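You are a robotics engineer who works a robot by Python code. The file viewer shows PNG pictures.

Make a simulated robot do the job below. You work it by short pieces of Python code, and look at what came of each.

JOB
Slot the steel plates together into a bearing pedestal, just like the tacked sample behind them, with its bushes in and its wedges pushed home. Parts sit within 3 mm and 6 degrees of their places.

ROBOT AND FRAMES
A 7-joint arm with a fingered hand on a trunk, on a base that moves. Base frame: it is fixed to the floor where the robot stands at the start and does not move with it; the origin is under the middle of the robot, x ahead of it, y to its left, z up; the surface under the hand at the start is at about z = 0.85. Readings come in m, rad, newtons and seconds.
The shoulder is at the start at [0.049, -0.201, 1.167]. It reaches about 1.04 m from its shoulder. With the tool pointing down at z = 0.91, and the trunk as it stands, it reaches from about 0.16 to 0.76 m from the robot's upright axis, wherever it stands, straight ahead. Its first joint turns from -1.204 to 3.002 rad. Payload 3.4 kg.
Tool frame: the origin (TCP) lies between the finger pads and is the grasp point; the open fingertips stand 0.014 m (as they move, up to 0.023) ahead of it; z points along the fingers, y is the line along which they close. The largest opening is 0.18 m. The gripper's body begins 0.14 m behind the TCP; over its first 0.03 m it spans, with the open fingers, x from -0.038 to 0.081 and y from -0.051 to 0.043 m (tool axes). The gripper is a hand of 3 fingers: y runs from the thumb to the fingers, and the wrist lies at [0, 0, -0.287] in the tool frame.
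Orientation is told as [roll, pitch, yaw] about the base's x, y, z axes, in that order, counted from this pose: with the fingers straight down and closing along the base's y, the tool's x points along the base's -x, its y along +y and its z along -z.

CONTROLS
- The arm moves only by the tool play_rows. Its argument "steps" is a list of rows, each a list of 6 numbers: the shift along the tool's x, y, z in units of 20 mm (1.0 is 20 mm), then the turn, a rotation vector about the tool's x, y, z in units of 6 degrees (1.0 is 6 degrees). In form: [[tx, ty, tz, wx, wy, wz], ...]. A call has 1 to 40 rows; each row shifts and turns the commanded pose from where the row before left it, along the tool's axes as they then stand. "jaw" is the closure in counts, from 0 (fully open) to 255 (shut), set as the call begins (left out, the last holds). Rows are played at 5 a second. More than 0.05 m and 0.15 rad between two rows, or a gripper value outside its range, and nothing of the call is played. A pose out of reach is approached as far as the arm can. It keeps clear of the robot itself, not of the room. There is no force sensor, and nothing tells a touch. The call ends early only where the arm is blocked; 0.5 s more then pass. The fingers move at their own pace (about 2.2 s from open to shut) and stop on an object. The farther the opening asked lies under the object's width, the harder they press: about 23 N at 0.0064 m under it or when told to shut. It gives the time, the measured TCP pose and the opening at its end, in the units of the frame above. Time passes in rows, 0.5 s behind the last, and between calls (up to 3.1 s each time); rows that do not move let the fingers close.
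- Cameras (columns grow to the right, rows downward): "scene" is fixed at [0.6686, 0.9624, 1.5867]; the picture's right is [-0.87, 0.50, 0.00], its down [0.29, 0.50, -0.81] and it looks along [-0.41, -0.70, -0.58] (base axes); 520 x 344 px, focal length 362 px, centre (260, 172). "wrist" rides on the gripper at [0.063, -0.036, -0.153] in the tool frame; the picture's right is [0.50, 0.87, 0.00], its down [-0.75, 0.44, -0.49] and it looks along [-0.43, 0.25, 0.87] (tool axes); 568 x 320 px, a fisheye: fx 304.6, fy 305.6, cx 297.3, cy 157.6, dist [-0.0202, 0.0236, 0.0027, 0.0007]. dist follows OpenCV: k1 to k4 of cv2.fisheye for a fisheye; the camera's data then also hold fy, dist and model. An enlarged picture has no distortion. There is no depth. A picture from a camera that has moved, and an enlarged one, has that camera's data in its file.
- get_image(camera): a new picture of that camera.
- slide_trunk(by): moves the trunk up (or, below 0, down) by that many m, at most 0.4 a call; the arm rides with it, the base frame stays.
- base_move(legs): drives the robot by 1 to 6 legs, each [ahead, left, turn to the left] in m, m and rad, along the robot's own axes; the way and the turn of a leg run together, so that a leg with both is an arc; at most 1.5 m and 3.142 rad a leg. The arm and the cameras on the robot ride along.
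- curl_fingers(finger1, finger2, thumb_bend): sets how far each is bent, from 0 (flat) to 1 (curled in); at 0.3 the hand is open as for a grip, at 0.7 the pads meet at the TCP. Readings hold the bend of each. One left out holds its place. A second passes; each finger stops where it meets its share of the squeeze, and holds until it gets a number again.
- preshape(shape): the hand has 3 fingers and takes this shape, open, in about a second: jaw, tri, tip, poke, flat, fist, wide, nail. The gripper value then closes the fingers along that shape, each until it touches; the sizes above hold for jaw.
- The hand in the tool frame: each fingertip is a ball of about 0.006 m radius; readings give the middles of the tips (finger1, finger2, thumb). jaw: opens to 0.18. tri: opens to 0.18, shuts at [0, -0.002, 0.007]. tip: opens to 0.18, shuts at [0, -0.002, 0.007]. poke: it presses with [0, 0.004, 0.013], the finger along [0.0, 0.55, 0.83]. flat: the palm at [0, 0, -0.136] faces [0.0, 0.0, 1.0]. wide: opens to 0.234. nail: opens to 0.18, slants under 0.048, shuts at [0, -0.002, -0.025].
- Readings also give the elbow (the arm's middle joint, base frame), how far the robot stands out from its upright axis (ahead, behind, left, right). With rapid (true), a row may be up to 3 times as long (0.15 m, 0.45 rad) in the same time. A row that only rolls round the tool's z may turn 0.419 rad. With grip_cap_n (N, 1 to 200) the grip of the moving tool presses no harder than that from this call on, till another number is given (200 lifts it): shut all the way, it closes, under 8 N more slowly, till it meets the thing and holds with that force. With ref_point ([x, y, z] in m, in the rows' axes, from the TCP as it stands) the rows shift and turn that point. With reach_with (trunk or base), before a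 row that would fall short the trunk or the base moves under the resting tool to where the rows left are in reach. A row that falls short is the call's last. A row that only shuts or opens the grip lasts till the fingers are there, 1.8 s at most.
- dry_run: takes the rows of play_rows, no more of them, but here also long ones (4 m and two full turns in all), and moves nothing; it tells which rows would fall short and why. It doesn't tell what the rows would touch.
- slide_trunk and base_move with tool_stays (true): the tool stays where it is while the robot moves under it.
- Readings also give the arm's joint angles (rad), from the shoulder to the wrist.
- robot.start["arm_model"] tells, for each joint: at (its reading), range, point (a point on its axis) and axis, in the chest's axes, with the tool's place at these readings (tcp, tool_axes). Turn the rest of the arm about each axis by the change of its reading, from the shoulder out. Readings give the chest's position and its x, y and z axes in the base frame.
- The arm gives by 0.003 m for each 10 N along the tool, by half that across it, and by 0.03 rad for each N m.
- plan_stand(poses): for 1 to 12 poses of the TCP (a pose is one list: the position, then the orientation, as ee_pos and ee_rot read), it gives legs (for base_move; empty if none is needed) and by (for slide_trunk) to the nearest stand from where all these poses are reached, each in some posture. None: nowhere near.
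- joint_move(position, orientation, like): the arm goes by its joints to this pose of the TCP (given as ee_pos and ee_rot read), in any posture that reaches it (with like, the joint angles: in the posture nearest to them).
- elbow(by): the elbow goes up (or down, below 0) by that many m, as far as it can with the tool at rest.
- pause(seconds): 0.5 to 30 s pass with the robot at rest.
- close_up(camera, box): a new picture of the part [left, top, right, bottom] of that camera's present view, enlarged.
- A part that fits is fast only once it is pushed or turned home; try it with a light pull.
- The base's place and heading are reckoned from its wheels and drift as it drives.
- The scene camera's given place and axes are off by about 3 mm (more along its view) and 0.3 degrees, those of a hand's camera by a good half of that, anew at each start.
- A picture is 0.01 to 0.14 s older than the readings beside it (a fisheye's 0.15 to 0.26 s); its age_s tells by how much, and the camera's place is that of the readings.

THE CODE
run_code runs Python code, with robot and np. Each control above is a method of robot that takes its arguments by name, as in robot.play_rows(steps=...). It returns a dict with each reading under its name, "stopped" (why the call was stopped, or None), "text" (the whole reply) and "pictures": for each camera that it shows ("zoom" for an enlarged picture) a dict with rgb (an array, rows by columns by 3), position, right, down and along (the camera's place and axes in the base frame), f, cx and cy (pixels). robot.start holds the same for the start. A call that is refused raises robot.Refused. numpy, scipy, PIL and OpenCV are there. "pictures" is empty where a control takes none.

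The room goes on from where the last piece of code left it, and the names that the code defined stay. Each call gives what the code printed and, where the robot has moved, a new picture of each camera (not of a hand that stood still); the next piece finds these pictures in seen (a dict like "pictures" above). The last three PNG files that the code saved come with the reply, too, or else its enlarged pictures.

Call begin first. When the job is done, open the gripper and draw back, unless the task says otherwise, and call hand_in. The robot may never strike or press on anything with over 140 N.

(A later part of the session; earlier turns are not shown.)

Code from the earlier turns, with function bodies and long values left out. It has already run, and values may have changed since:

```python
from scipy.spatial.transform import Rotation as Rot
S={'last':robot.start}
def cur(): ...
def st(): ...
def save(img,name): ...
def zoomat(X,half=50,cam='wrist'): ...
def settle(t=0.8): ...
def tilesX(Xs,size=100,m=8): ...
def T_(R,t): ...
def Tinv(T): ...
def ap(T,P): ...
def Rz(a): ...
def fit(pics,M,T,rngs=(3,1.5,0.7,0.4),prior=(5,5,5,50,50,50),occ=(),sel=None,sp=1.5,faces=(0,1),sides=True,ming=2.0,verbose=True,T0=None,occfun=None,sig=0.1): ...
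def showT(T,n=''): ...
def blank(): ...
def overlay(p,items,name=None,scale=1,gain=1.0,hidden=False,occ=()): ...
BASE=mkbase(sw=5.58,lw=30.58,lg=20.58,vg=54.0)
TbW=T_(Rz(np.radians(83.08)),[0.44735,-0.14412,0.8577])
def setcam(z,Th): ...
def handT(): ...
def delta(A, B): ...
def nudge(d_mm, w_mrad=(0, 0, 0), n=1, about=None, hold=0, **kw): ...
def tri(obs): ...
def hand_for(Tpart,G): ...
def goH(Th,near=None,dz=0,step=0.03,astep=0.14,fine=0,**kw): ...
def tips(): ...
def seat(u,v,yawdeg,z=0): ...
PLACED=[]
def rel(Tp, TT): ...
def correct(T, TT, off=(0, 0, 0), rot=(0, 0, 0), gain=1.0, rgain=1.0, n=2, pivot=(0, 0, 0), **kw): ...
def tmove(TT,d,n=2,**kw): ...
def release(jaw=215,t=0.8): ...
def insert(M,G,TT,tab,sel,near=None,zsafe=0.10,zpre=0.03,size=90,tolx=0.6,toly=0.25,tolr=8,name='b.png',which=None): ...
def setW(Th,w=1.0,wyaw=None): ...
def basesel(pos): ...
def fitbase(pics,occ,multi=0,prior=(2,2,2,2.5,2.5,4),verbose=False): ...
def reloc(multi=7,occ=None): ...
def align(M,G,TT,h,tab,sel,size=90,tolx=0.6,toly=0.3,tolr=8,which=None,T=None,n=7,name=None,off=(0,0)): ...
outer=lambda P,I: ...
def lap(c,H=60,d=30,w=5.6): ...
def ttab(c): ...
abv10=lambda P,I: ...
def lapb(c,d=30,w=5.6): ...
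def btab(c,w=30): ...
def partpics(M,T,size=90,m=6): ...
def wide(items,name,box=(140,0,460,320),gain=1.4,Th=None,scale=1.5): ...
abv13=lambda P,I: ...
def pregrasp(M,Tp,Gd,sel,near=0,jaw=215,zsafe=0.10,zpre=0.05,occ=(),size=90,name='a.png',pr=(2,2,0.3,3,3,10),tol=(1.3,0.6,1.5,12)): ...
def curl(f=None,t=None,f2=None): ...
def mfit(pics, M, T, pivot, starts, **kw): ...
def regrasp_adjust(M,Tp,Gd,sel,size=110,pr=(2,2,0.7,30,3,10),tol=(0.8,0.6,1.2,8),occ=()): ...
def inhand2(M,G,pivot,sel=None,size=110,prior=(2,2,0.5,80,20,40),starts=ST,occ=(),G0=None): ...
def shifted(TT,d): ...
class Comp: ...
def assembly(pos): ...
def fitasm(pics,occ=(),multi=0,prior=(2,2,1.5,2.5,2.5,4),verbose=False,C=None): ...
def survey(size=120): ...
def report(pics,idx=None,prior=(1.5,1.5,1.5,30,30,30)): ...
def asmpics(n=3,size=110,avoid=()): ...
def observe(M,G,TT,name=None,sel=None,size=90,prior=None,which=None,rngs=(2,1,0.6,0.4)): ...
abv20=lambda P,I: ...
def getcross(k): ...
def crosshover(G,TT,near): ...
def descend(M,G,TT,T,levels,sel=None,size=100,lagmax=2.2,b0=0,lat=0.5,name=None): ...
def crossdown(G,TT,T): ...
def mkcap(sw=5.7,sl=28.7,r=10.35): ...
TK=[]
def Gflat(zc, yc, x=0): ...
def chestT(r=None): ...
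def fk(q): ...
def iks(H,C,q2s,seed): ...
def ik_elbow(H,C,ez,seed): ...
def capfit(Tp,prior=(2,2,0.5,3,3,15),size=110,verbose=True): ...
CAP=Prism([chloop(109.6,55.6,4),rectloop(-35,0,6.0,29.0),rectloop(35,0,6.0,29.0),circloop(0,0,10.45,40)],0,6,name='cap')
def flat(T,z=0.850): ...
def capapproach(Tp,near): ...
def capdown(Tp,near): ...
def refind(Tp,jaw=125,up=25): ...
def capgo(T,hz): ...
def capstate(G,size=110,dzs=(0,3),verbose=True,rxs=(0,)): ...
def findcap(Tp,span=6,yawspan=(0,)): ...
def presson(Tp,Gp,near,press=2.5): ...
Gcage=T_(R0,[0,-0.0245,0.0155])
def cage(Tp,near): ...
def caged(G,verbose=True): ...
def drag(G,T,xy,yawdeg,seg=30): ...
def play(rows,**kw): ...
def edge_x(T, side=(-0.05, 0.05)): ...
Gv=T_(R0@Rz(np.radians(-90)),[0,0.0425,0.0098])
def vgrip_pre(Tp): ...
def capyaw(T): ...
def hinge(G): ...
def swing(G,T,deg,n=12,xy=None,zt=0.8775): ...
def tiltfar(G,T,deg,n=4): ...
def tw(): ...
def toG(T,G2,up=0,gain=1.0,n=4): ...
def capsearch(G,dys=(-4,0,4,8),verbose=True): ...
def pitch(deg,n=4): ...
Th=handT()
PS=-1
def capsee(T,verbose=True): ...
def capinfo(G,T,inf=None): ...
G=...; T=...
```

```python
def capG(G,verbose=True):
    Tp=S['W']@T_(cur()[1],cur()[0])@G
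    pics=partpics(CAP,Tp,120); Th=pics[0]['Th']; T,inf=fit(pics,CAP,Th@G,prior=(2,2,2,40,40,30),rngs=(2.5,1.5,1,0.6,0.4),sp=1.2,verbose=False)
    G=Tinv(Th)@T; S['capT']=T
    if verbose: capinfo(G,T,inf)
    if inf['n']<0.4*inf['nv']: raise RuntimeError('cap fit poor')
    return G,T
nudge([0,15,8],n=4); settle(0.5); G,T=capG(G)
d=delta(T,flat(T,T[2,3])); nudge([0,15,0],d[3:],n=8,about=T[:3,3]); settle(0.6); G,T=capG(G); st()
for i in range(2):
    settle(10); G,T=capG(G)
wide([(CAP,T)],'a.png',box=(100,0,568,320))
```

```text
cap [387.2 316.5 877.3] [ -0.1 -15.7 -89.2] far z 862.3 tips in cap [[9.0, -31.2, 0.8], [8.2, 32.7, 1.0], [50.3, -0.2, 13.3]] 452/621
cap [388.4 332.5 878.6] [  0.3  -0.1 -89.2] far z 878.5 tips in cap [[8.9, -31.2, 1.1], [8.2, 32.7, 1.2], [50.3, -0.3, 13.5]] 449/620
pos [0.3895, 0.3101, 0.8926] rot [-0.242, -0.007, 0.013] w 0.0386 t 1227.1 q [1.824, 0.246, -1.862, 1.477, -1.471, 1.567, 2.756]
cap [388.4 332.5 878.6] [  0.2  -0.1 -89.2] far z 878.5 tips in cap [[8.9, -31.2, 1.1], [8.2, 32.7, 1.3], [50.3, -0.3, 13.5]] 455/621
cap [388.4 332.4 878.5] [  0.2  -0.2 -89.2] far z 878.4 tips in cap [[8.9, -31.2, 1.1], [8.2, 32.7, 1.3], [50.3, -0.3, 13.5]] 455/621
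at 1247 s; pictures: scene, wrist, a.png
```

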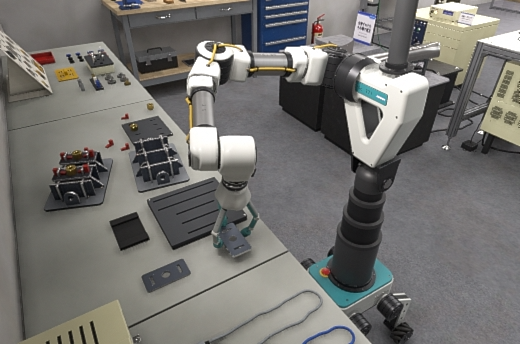

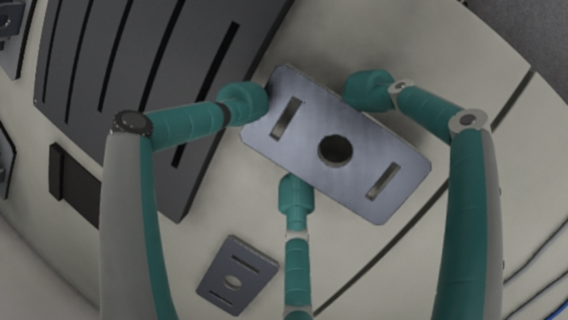

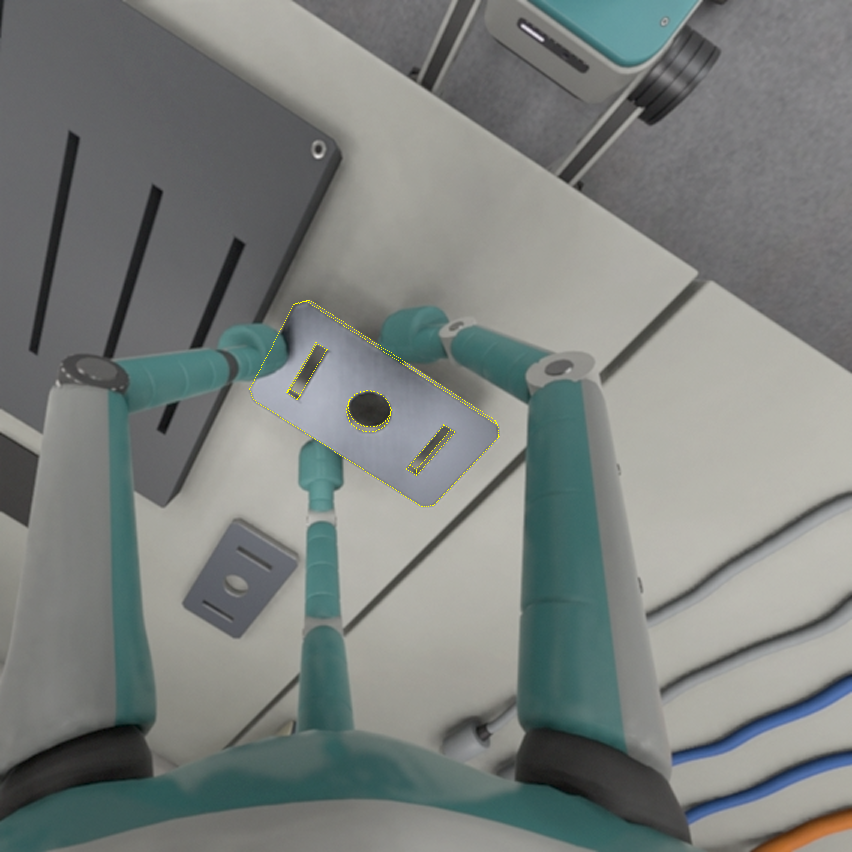

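```python
TT=seat(-45,0,-90,60); showT(TT)
S['yaw']=1.0
nudge([0,0,40],n=6); settle(0.5); G,T=capG(G)
def capto(G,xyz,yawdeg,step=0.015,astep=0.08,near=None):
    goH(hand_for(T_(Rz(np.radians(yawdeg)),xyz),G),near=yawdeg+90 if near is None else near,step=step,astep=astep); settle(0.6); st(); print(S['last']['elbow'])
    return capG(G)
G,T=capto(G,[0.41,0.15,0.95],-40)
G,T=capto(G,[0.43,0.02,0.985],-6.92)
wide([(CAP,T),(BASE,TbW)]+PLACED,'a.png',box=(100,0,568,320))
```

```text
t [ 441.93 -188.79  918.  ] rpy deg [ 0.    0.   -6.92]
cap [388.8 332.2 917. ] [  0.5  -0.9 -89.3] far z 916.2 tips in cap [[8.9, -31.2, 0.8], [8.1, 32.7, 0.7], [50.4, -0.2, 12.5]] 447/644
pos [0.4285, 0.1361, 0.9617] rot [-0.22, 0.002, 0.873] w 0.0386 t 1253.2 q [1.918, 0.74, -1.808, 1.728, -1.595, 1.52, 1.669]
[0.2033, -0.1266, 1.2825]
cap [408.7 150.4 948.8] [ -0.3   0.3 -40. ] far z 949.0 tips in cap [[9.2, -31.2, 1.6], [9.8, 32.5, 1.9], [50.8, -0.3, 13.3]] 441/622
pos [0.4544, 0.0178, 1.0] rot [-0.222, -0.003, 1.445] w 0.0386 t 1256.2 q [1.923, 1.038, -1.721, 1.674, -1.573, 1.491, 0.757]
[0.1202, -0.2065, 1.2601]
cap [429.4  20.  985.4] [ 0.1 -0.5 -7.3] far z 984.9 tips in cap [[9.2, -31.4, 2.3], [9.7, 32.3, 2.5], [50.9, -0.4, 13.5]] 460/643
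at 1256 s; pictures: scene, wrist, a.png
```

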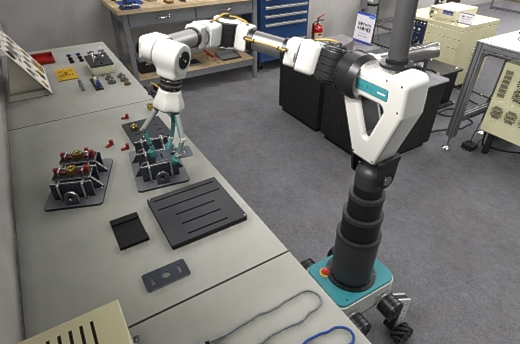

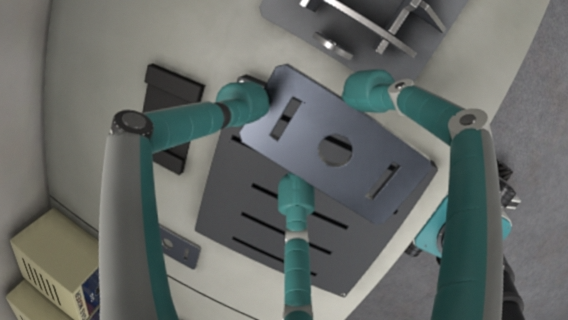

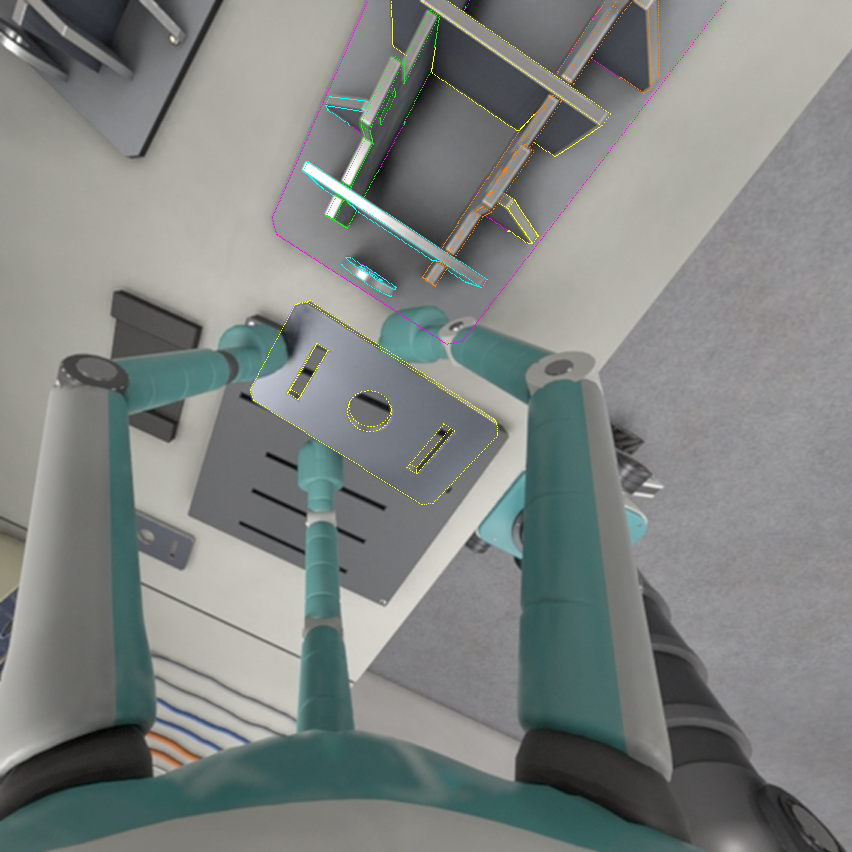

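```python
pics=tilesX(ap(TbW,[[a,b*0.08,c] for a in(0.0,0.125) for b in(-1,1) for c in (0,0.05)]),120,m=0)
Hr=pics[0]['Th'].copy(); Th,inf=fitasm(pics,[(CAP,Hr@G)],multi=3.5,verbose=True); print(np.round(delta(Hr,Th),1))
wide([(CAP,Th@G),(BASE,TbW)]+PLACED,'a.png',box=(200,0,500,200),Th=Th)
```

```text
best start 3.5 0.0 375 / 457 / 1594
[-1.9  0.2  0.1  1.1 -0.1  1.4]
at 1256 s; pictures: a.png
```

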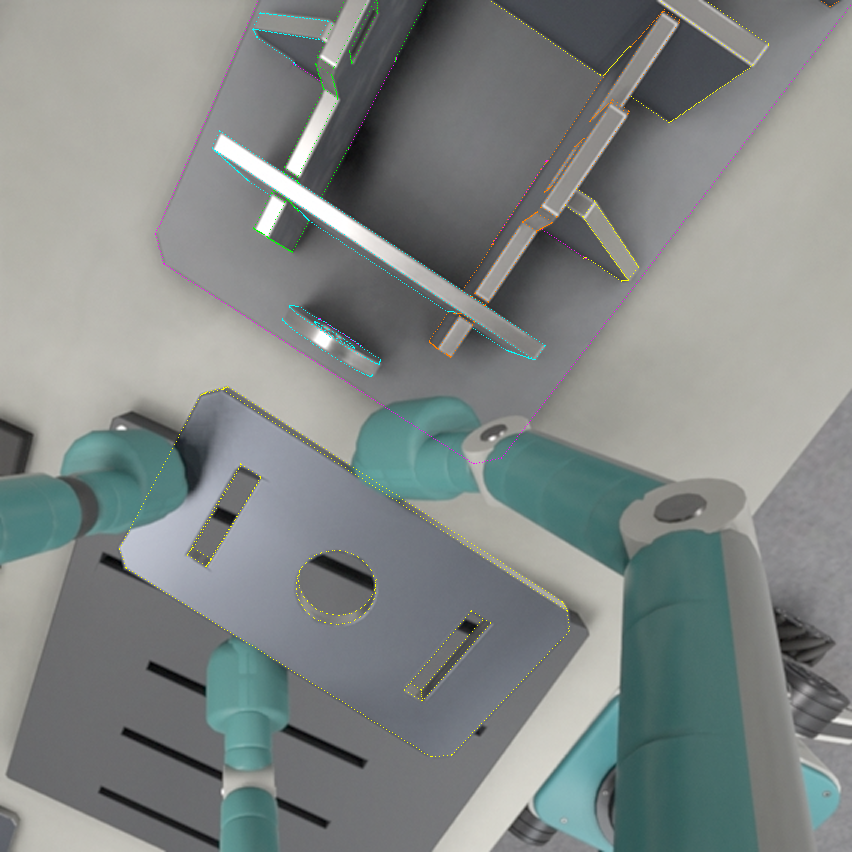

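```python
setW(Th)
G,T=capto(G,TT[:3,3]+[0,0,0.042],-6.92,step=0.012)
S['G0']=G.copy(); S['pprior']=(2,2,1.0,40,60,40)
G,T,Th=observe(CAP,G,TT,'a.png',None,120); capinfo(G,T)
print(CAP.loops if hasattr(CAP,'loops') else dir(CAP))
```

```text
W corr [-1.9  0.2  0.1  1.1 -0.1  1.4]
pos [0.47, -0.1908, 0.9746] rot [-0.218, 0.002, 1.453] w 0.0386 t 1261.4 q [1.841, 1.246, -1.674, 1.347, -1.585, 1.457, 0.218]
[0.0568, -0.2457, 1.2289]
cap [ 442.5 -188.5  959.9] [-0.5 -0.5 -6.7] far z 959.4 tips in cap [[9.2, -31.3, 1.9], [9.7, 32.4, 2.6], [50.9, -0.3, 13.2]] 467/644
err [ 2.68  0.47 42.92] [-7. -9.  6.] slip [-0.01  0.01 -0.02] [0. 0. 0.] nb 1202 / 1516 np 739 / 1035 0.07 dW [ 2.2 -0.2  1. ]
cap [ 444.6 -188.6  960.9] [-0.4 -0.5 -6.6] far z 960.4 tips in cap [[9.2, -31.3, 2.0], [9.7, 32.4, 2.6], [50.9, -0.3, 13.2]] 
[array([[-50.8, -27.8],
       [ 50.8, -27.8],
       [ 54.8, -23.8],
       [ 54.8,  23.8],
       [ 50.8,  27.8],
       [-50.8,  27.8],
       [-54.8,  23.8],
       [-54.8, -23.8]]), array([[-38. , -14.5],
       [-32. , -14.5],
       [-32. ,  14.5],
       [-38. ,  14.5]]), array([[ 32. , -14.5],
       [ 38. , -14.5],
       [ 38. ,  14.5],
       [ 32. ,  14.5]]), array([[ 10.45  ,   0.    ],
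       [ 10.3213,   1.6347],
       [  9.9385,   3.2292],
       [  9.311 ,   4.7442],
       [  8.4542,   6.1424],
       [  7.3893,   7.3893],
       [  6.1424,   8.4542],
       [  4.7442,   9.311 ],
       [  3.2292,   9.9385],
       [  1.6347,  10.3213],
       [  0.    ,  10.45  ],
       [ -1.6347,  10.3213],
       [ -3.2292,   9.9385],
       [ -4.7442,   9.311 ],
       [ -6.1424,   8.4542],
       [ -7.3893,   7.3893],
       [ -8.4542,   6.1424],
       [ -9.311 ,   4.7442],
       [ -9.9385,   3.2292],
       [-10.3213,   1.6347],
       [-10.45  ,   0.    ],
       [-10.3213,  -1.6347],
       [ -9.9385,  -3.2292],
       [ -9.311 ,  -4.7442],
       [ -8.4542,  -6.1424],
       [ -7.3893,  -7.3893],
       [ -6.1424,  -8.4542],
       [ -4.7442,  -9.311 ],
       [ -3.2292,  -9.9385],
       [ -1.6347, -10.3213],
       [ -0.    , -10.45  ],
       [  1.6347, -10.3213],
       [  3.2292,  -9.9385],
       [  4.7442,  -9.311 ],
       [  6.1424,  -8.4542],
       [  7.3893,  -7.3893],
       [  8.4542,  -6.1424],
       [  9.311 ,  -4.7442],
       [  9.9385,  -3.2292],
       [ 10.3213,  -1.6347]])]
at 1261 s; pictures: scene, wrist, a.png
```

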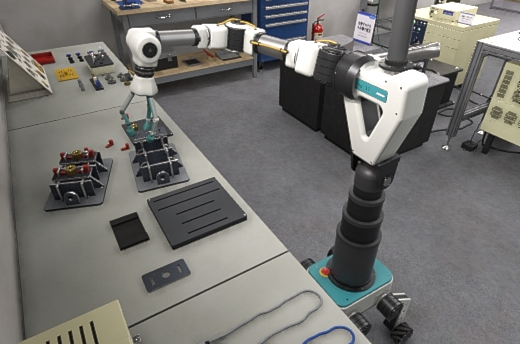

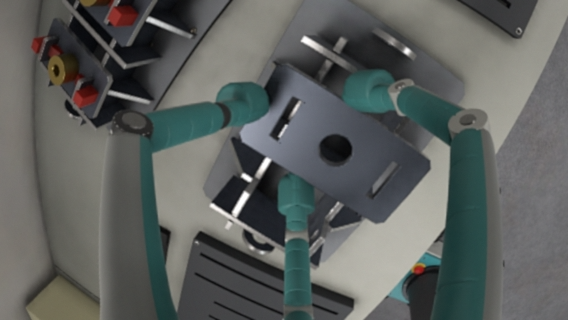

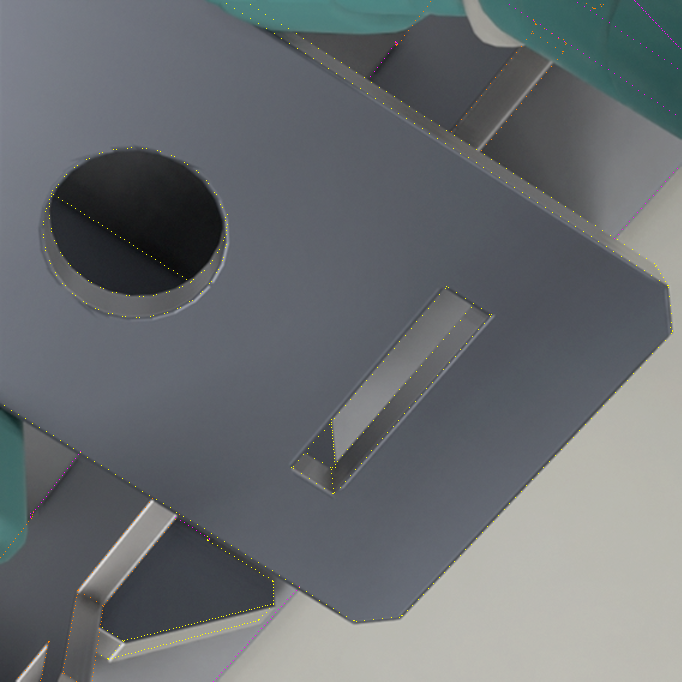

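```python
setW(Th)
correct(T,TT,(0,0,31),n=3); G,T,Th=observe(CAP,G,TT,None,None,120)
G,T=align(CAP,G,TT,27,0,None,size=120,tolx=0.25,toly=0.7,tolr=5,T=T,n=6); capinfo(G,T)
def capview(T,name='a.png',s=35):
    ims=[]
    for a in (0.035,-0.035):
        z=zoomat(ap(T,[a,0,0.003]),s); setcam(z,S['obs'][0]); ims.append(overlay(z,[(CAP,T),(BASE,TbW)]+PLACED,None,1.0,1.4))
    save(np.hstack(ims),name)
capview(T)
```

```text
W corr [ 2.2 -0.2  1.   1.8 -0.2  1.4]
err [-1.41 -0.4  31.96] [6. 3. 5.] slip [-0.25  0.11 -0.36] [ 5. -3. -1.] nb 1202 / 1570 np 742 / 1033 0.08 dW [-0.3 -0.8  0.7]
err [ 1.03  0.85 28.16] [-3.  4.  6.] slip [ 0.25 -0.16  0.45] [-9.  1.  0.] nb 1240 / 1581 np 690 / 1034 0.07 dW [-0.6 -0.2  0.9]
err [ 0.91  0.11 27.42] [ 3. 20.  8.] slip [ 0.48 -0.02  0.31] [ 5. 17.  3.] nb 1161 / 1544 np 677 / 1035 0.07 dW [-0.9 -0.1  2.1]
err [-0.07 -0.39 27.74] [ 2. -7. -5.] slip [-0.02 -0.09  0.55] [  3. -14.  -3.] nb 1154 / 1495 np 682 / 1034 0.07 dW [-1.  -0.9  0.6]
err [ 0.53  1.11 27.65] [-1.  8.  7.] slip [ 0.02  0.1  -0.6 ] [-3. 15.  3.] nb 1199 / 1522 np 653 / 1035 0.07 dW [-0.   0.7  0.9]
err [-0.38 -0.33 27.2 ] [ 3. -8. -5.] slip [-0.03 -0.11  0.61] [  2. -16.  -3.] nb 1189 / 1515 np 689 / 1034 0.07 dW [-1.1  0.5  0.6]
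err [ 0.6  -0.33 26.56] [ 2. -8. -5.] slip [ 0.03 -0.01  0.01] [-1.  1.  0.] nb 1122 / 1483 np 675 / 1034 0.07 dW [-1.1  0.8  1.9]
cap [ 442.5 -189.2  944.6] [ 0.1 -0.4 -7.2] far z 944.1 tips in cap [[8.7, -31.1, 1.1], [9.2, 32.6, 1.5], [50.4, -0.1, 12.3]]
at 1271 s; pictures: scene, wrist, a.png
```

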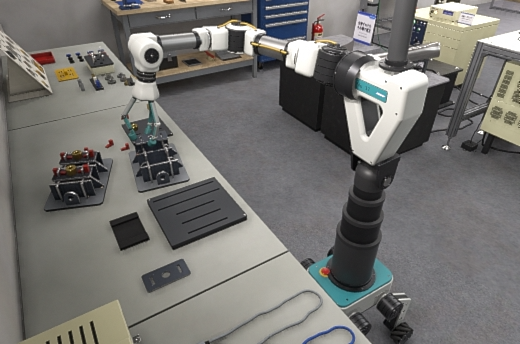

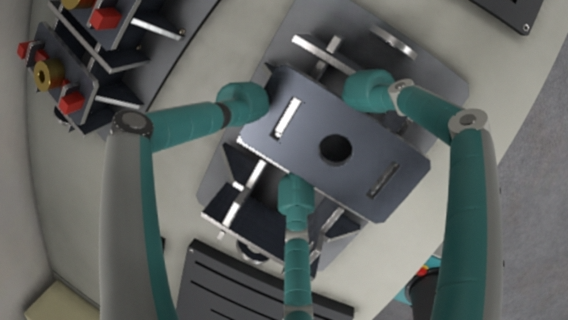

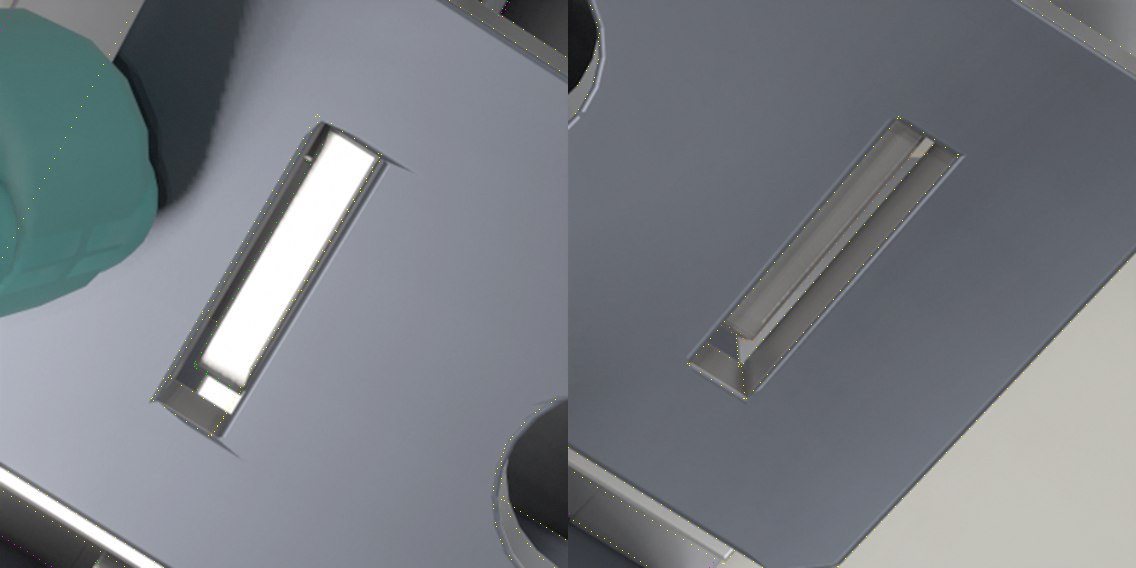

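```python
def ob(name=None):
    global G,T,Th
    G,T,Th=observe(CAP,G,TT,name,None,120); capinfo(G,T); return rel(T,TT)
tmove(TT,[-0.5,0.1,-1.2]); e=ob()
tmove(TT,[np.clip(-0.6*e[0],-.5,.5),np.clip(-0.5*e[1],-.5,.5),-1.2]); e=ob()
capview(T)
```

```text
err [-1.36  0.23 24.89] [ 19. -18. -10.] slip [-0.7   0.42 -1.03] [ 17. -10.  -5.] nb 1205 / 1539 np 685 / 1036 0.09 dW [-0.   0.1  1.5]
cap [ 440.6 -188.4  942.9] [ 1.1 -1.  -7.5] far z 941.9 tips in cap [[9.6, -31.4, 2.6], [9.8, 32.3, 1.9], [51.2, -0.1, 12.8]] 
err [-0.33  0.23 24.37] [ 18. -18. -11.] slip [-0.01 -0.02  0.01] [-1. -1.  0.] nb 1198 / 1595 np 675 / 1036 0.09 dW [ 0.1 -0.1  0.9]
cap [ 441.6 -188.5  942.4] [ 1.  -1.1 -7.5] far z 941.4 tips in cap [[9.6, -31.4, 2.6], [9.8, 32.3, 1.9], [51.2, -0.1, 12.8]]
at 1273 s; pictures: scene, wrist, a.png
```

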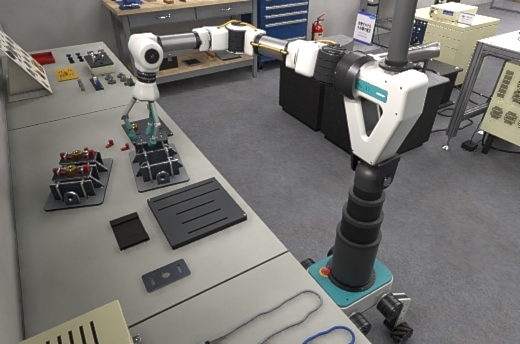

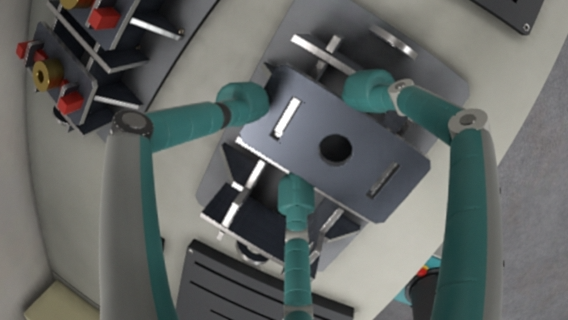

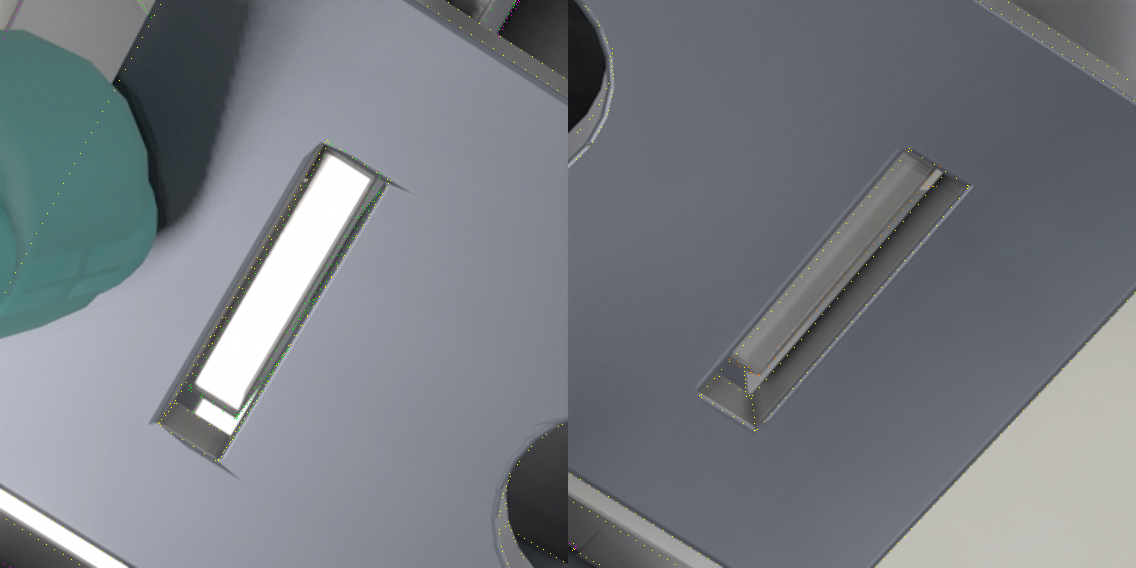

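```python
tmove(TT,[0.15,0,-1.5]); e=ob()
tmove(TT,[np.clip(-0.4*e[0],-.4,.4),0,-1.5]); e=ob()
capview(T)
```

```text
err [ 0.17 -0.58 22.18] [ 17. -19.  -7.] slip [ 0.08 -0.05  0.01] [-1.  0.  4.] nb 1242 / 1618 np 604 / 995 0.08 dW [-0.  -0.   1.3]
cap [ 442.  -189.4  940.2] [ 1.  -1.1 -7.3] far z 939.1 tips in cap [[9.4, -31.4, 2.5], [8.3, 32.2, 1.9], [51.1, -0.2, 12.8]] 
err [-0.03 -0.24 21.06] [ 15. -19.  -6.] slip [-0.01 -0.03  0.04] [ 1. -1.  0.] nb 1237 / 1596 np 645 / 995 0.08 dW [-1.   0.2  1.7]
cap [ 441.9 -189.   939.1] [ 0.9 -1.1 -7.3] far z 938.0 tips in cap [[9.4, -31.4, 2.5], [8.3, 32.2, 1.9], [51.2, -0.2, 12.7]]
at 1276 s; pictures: scene, wrist, a.png
```

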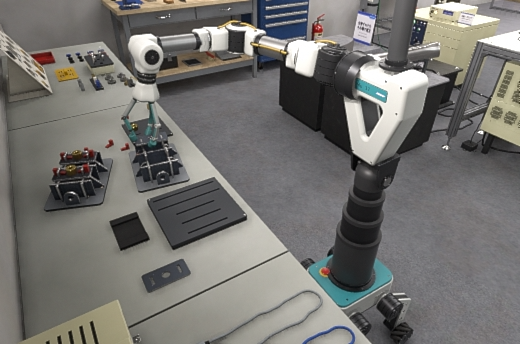

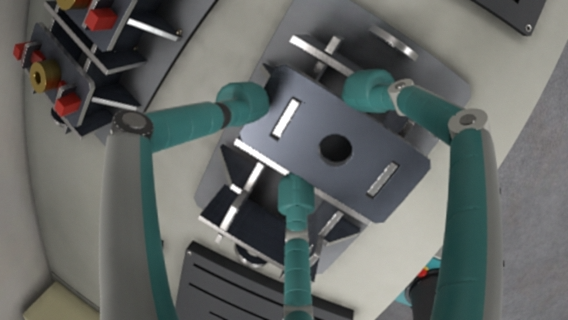

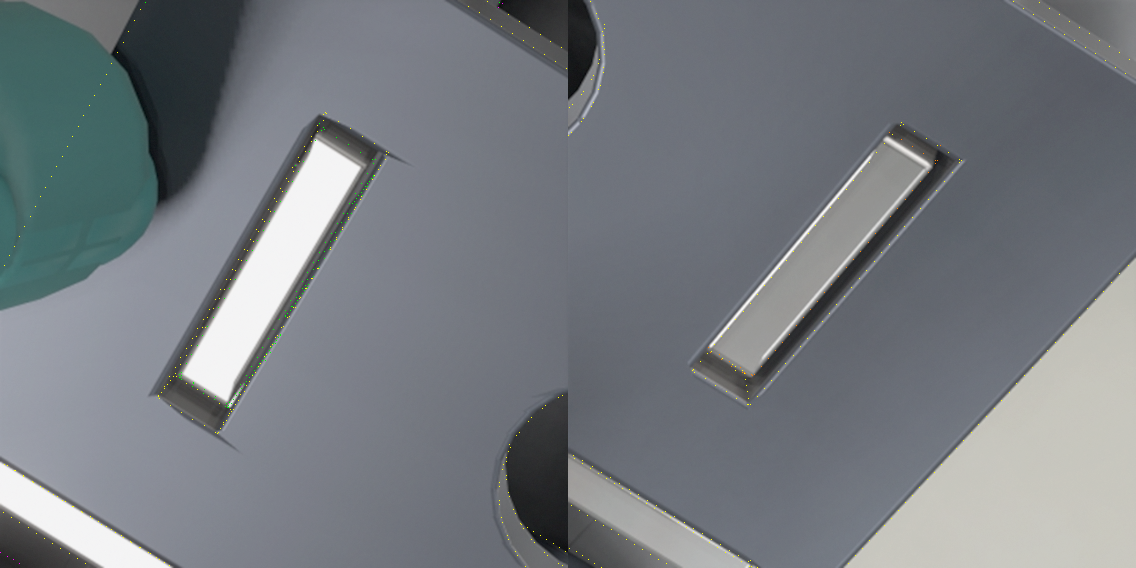

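```python
lag=0
while e[2]>4.6:
    z0_=e[2]; dz=min(3.0,e[2]-3.8)
    tmove(TT,[np.clip(-0.4*e[0],-.3,.3),np.clip(-0.4*e[1],-.4,.4),-dz]); e=ob()
    lag=max(0,0.7*lag+dz-(z0_-e[2]))
    if lag>2.2 or np.abs(e[3:]).max()>55: print('stop',lag); break
capview(T,s=45)
```

```text
err [-0.27 -0.55 17.13] [  1. -11.  -1.] slip [ 0.03 -0.06 -0.35] [-15.   8.   4.] nb 1303 / 1608 np 612 / 941 0.06 dW [0.4 0.4 1.4]
cap [ 441.6 -189.3  935.1] [ 0.1 -0.6 -7. ] far z 934.5 tips in cap [[9.2, -31.4, 2.4], [10.1, 32.4, 2.7], [51.0, -0.5, 13.4]] 
err [-0.31  0.12 14.57] [  1. -13.  -1.] slip [-0.08 -0.09 -0.09] [-0. -2.  1.] nb 1257 / 1650 np 615 / 894 0.07 dW [-1.  -0.3  1.5]
cap [ 441.6 -188.6  932.6] [ 0.1 -0.8 -7. ] far z 931.8 tips in cap [[9.3, -31.3, 2.5], [9.0, 32.0, 1.6], [51.1, -0.5, 13.4]] 
err [ 0.79 -0.12 11.71] [-18.   6.   8.] slip [0.66 0.   0.25] [-19.  19.   9.] nb 1299 / 1689 np 534 / 840 0.08 dW [-1.8  0.8  0.9]
cap [ 442.7 -189.   929.7] [-1.   0.3 -6.5] far z 930.0 tips in cap [[8.3, -31.4, 1.8], [8.6, 31.9, 2.1], [50.2, -1.2, 14.1]] 
err [-0.28  0.3   8.22] [ -8. -12.   1.] slip [-0.08 -0.28  0.1 ] [  9. -18.  -8.] nb 1322 / 1612 np 556 / 843 0.07 dW [-0.1 -0.2  1. ]
cap [ 441.7 -188.5  926.2] [-0.5 -0.7 -6.9] far z 925.6 tips in cap [[8.6, -31.1, 1.8], [9.5, 31.8, 3.0], [50.5, -0.4, 13.1]] 
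err [-0.26  0.03  4.44] [ -6. -12.   2.] slip [-0.08 -0.03 -0.13] [ 1. -2.  1.] nb 1243 / 1619 np 552 / 844 0.07 dW [0.2 0.9 1.1]
cap [ 441.7 -188.7  922.4] [-0.4 -0.7 -6.8] far z 921.8 tips in cap [[8.7, -31.0, 2.0], [9.6, 31.8, 3.1], [50.6, -0.4, 13.1]]
at 1283 s; pictures: scene, wrist, a.png
```

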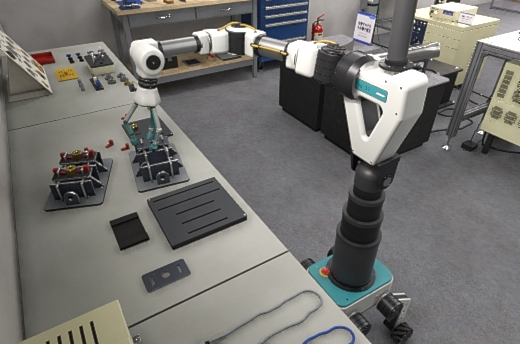

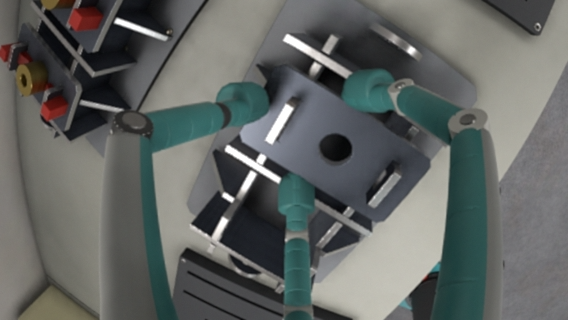

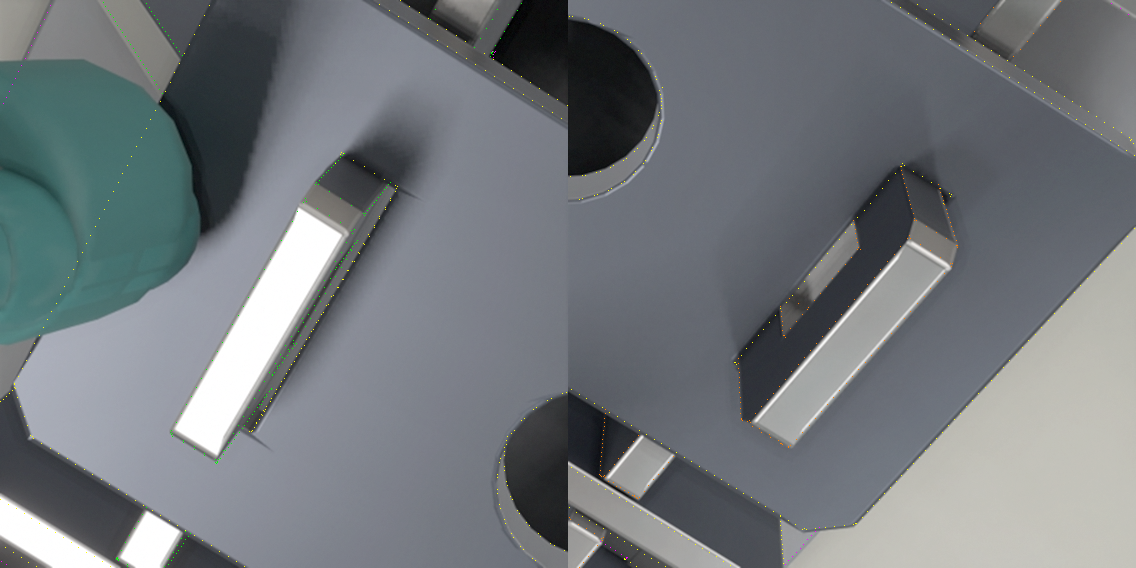

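```python
tmove(TT,[0,0,0.8])
curl(0.537,0.60); settle(0.6)
nudge([0,0,12],n=3); settle(0.5)
nudge([0,0,30],n=4); settle(0.6); curl(0.45,0.45)
PLACED.append((CAP,TT.copy()))
Th,pics=survey(); report(pics,[len(PLACED)-1],prior=(1.5,1.5,3,50,50,30)); wide([(BASE,TbW)]+PLACED,'a.png',Th=Th)
```

```text
curl 0.537 0.6 [0.53, 0.53, 0.6] None w 0.0494 tips [[39.1, 22.8, 8.9], [-39.1, 21.8, 7.5], [0.2, -28.9, 6.9]]
curl 0.45 0.45 [0.45, 0.45, 0.45] None w 0.093 tips [[53.8, 31.5, 8.0], [-54.7, 31.9, 7.8], [-0.2, -63.4, 7.4]]
best start 0 0 2071 / 2635 / 3081
dW [-1.5  0.2  1.   2.5 -4.6 -2.5]
11 cap [-0.26 -0.08  0.59] [ 2. -4. -2.] 427 / 619
at 1292 s; pictures: scene, wrist, a.png
```

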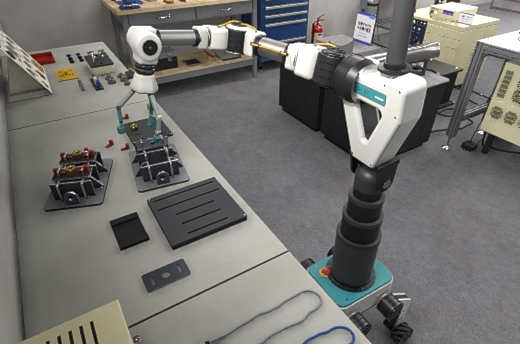

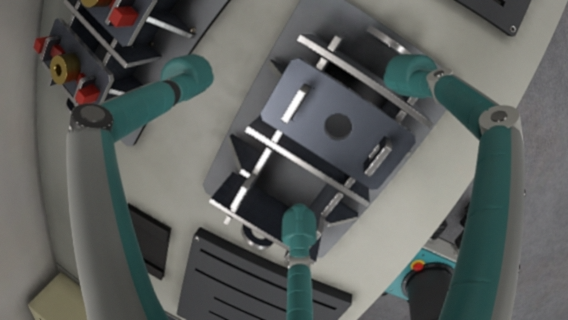

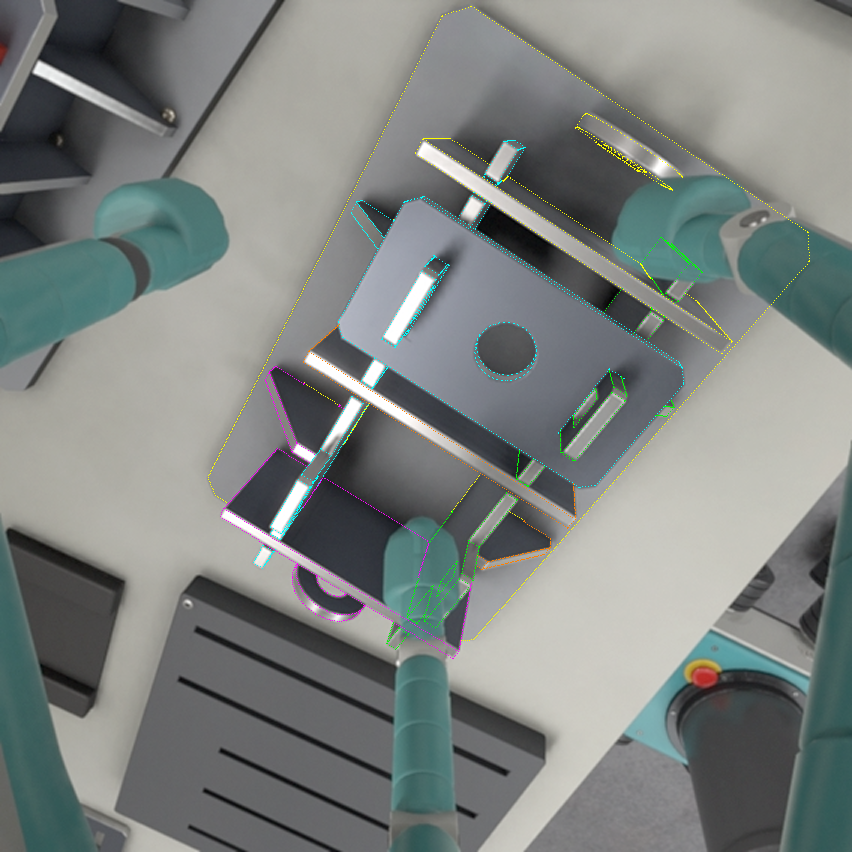

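```python
setW(Th,0.5)
showT(Gcage); showT(Gv); showT(TK[1])
nudge([0,0,30],n=2)
Tp=flat(TK[1])@T_(Rz(np.pi),[0,0,0])
goH(hand_for(T_(Tp[:3,:3],[0.52,0.10,0.85]),Gcage),near=181,dz=0.15,jaw=150)
goH(hand_for(Tp,Gcage),near=181,dz=0.06,fine=1); settle(0.6); st(); print(S['last']['elbow'])
Tp=findcap(Tp,span=4); wide([(CAP,Tp)],'a.png',box=(100,0,568,320))
```

```text
W corr [-1.5  0.2  1.   2.5 -4.6 -2.5]
 t [  0.  -24.5  15.5] rpy deg [180.   0. 180.]
 t [ 0.  42.5  9.8] rpy deg [180.   0. -90.]
 t [575.05 334.47 850.  ] rpy deg [0.   0.   0.87]
pos [0.5776, 0.3109, 0.924] rot [0.003, 0.007, -3.124] w 0.0748 t 1300.5 q [1.716, 0.134, -1.639, 0.712, -1.492, 1.578, -1.009]
[0.292, 0.0923, 1.2079]
found 252 / 388  t [573.72 334.64 849.  ] rpy deg [  -0.      0.02 -179.09]
at 1301 s; pictures: scene, wrist, a.png
```

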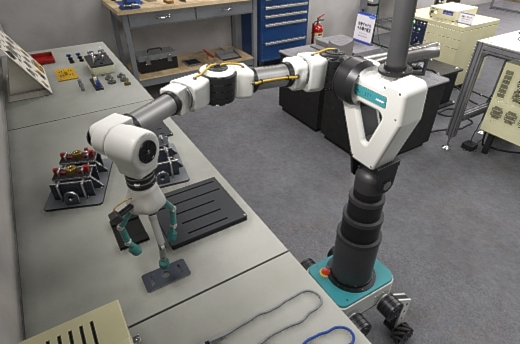

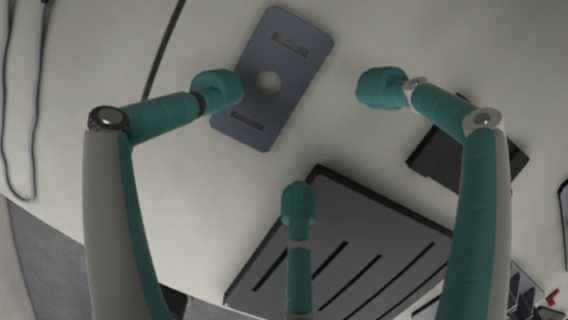

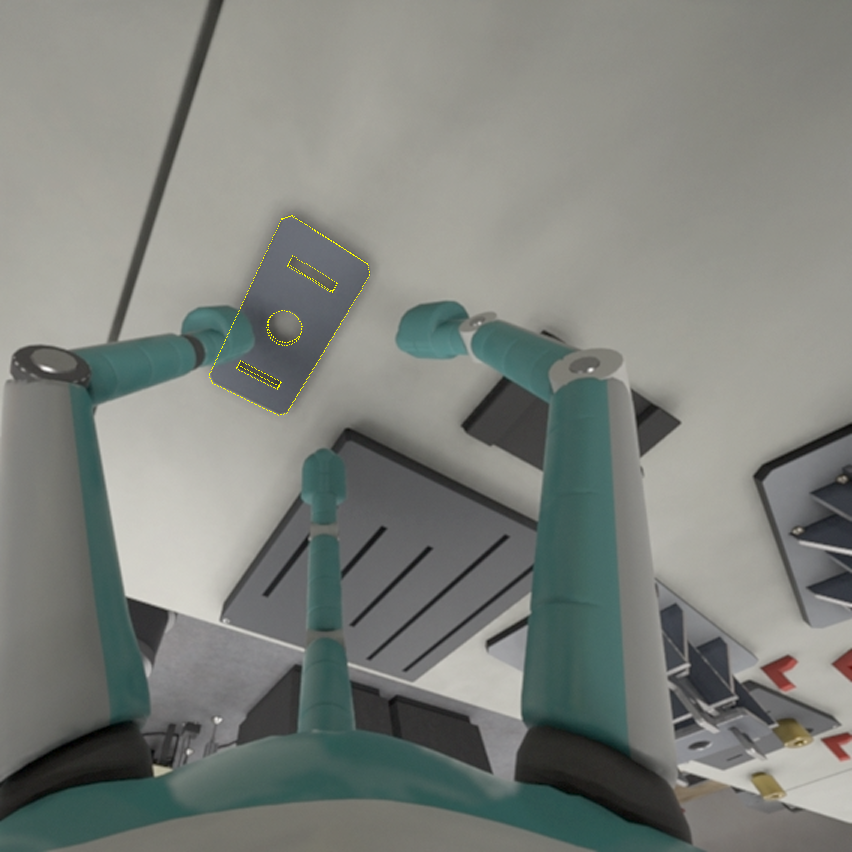

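```python
G=cage(Tp,181); G,T=caged(G); wide([(CAP,T)],'a.png',box=(100,0,568,320))
```

```text
cap inl 542 / 710 / 833 rms 0.070 dx [-0.3  -0.28 -0.23 -0.81 -2.98  2.77] sd [0.04 0.03 0.12 2.61 1.87 0.82]
[ -1.  -24.7  24.5] [572.5 335.1 849.8] [0.5761, 0.3117, 0.8749]
[ -0.4 -24.3  19.3] [573.8 334.5 850.5] [0.5768, 0.3119, 0.8689]
[  0.5 -23.6  15.4] [572.7 334.8 850.1] [0.5748, 0.3128, 0.8648]
cap in hand [  0.5 -24.6  15.3] [   0.     0.4 -179.1] wz 850.4 293 / 479 tcp 0.8649 w 0.0263 tips [[17.4, 10.3, 6.4], [-16.7, 9.9, 6.9], [-0.2, -19.9, 8.0]]
caged [  0.5 -24.6  15.5] dyaw 0.1 world [572.5 335.8 850.1] yaw -179.0 218 / 381
at 1310 s; pictures: scene, wrist, a.png
```

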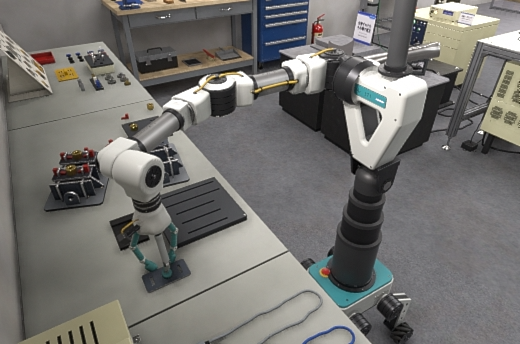

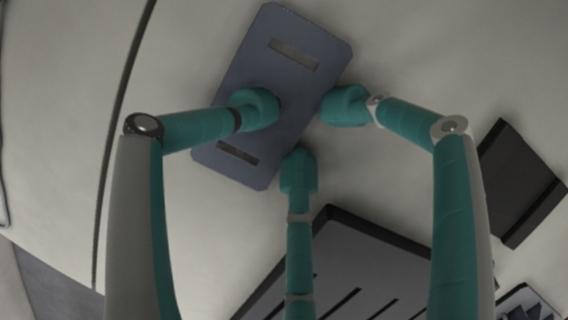

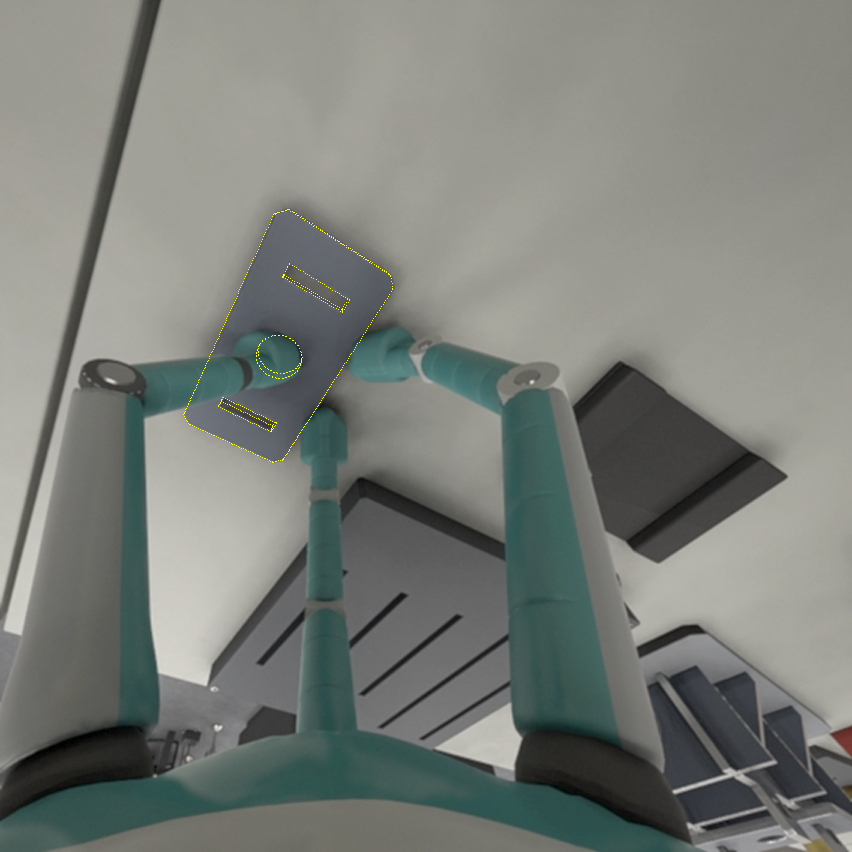

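```python
G,T=drag(G,T,(0.50,0.345),181.1)
G,T=drag(G,T,(0.315,0.345),181.1); st(); print(S['last']['elbow'])
ex=edge_x(T); print(ex); wide([(CAP,T)],'a.png',box=(100,0,568,320))
```

```text
caged [  5.7 -23.8  16.5] dyaw -1.1 world [549.4 338.5 849.6] yaw 179.8 225 / 385
caged [  6.7 -25.1  16.7] dyaw -1.5 world [521.3 342.9 849.8] yaw -180.0 225 / 385
caged [  5.4 -25.   14.7] dyaw -4.9 world [497.5 345.5 850.7] yaw 177.5 227 / 384
caged [  5.3 -24.4  15.1] dyaw -2.2 world [467.9 344.6 850.3] yaw -178.8 220 / 384
caged [  5.3 -24.3  15.2] dyaw -2.2 world [436.  344.3 849. ] yaw -178.8 211 / 384
caged [  5.5 -24.6  15.3] dyaw -2.7 world [407.2 345.7 850.2] yaw -179.4 207 / 384
caged [  5.4 -24.4  15.2] dyaw -2.7 world [376.2 344.2 849.5] yaw -179.4 199 / 384
caged [  6.4 -24.1  16.5] dyaw -4.5 world [348.6 344.3 850.4] yaw 178.9 203 / 385
caged [  5.6 -24.6  14.7] dyaw -6.2 world [316.6 345.9 851.4] yaw 179.3 206 / 385
caged [  5.5 -25.4  14.9] dyaw -7.2 world [314.8 345.5 850.4] yaw -179.8 181 / 386
pos [0.3147, 0.3202, 0.8652] rot [0.003, 0.001, -3.009] w 0.0282 t 1331.1 q [1.691, 0.45, -1.703, 1.806, -1.566, 1.456, -0.344]
[0.2709, -0.0268, 1.1945]
edge offset mm [-0.7 -0.7  0.5] 15
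0.2654742746153422
at 1331 s; pictures: scene, wrist, a.png
```

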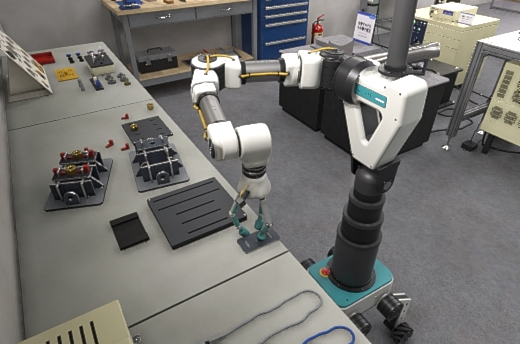

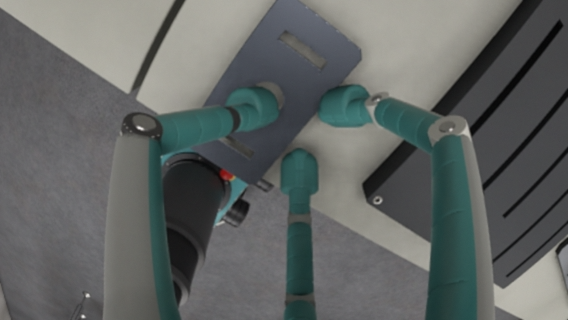

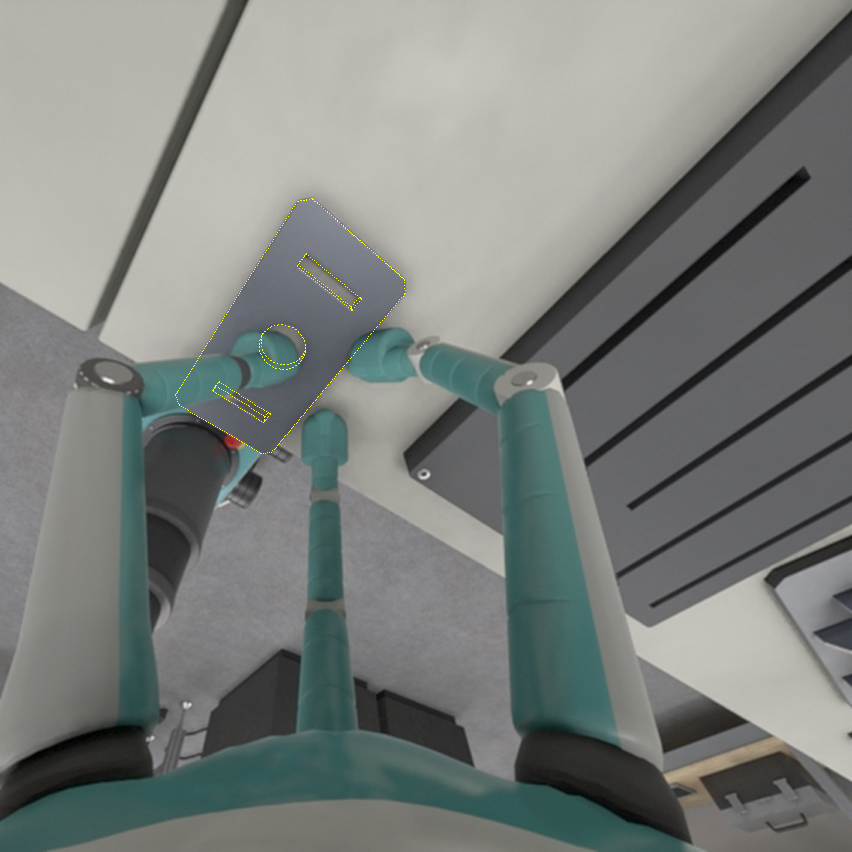

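```python
for xt in (0.298,0.286,0.281):
    G,T=drag(G,T,(xt,T[1,3]),np.degrees(np.arctan2(T[1,0],T[0,0]))); 
ex=edge_x(T); print(ex,'inside',(T[0,3]-ex)*1000)
if T[0,3]-ex>0.0135:
    G,T=drag(G,T,(ex+0.012,T[1,3]),np.degrees(np.arctan2(T[1,0],T[0,0]))); ex=edge_x(T); print(ex,'inside',(T[0,3]-ex)*1000)
wide([(CAP,T)],'a.png',box=(100,0,568,320))
```

```text
caged [  6.  -24.2  16.4] dyaw -2.8 world [299.4 344.4 851.1] yaw -175.3 214 / 384
caged [  5.6 -25.   15. ] dyaw -4.0 world [284.1 345.4 850.6] yaw -176.5 200 / 384
caged [  5.6 -24.   15.9] dyaw -4.1 world [282.4 345.5 850.6] yaw -176.7 199 / 384
edge offset mm [-0.8 -0.8 -0.6] 26
0.2654163856335242 inside 16.988901947552982
caged [  5.9 -24.2  15.6] dyaw -4.7 world [277.4 344.8 850.8] yaw -177.3 203 / 385
edge offset mm [-1.  -0.9 -0.2] 34
0.26532279400501385 inside 12.102556570606938
at 1337 s; pictures: scene, wrist, a.png
```

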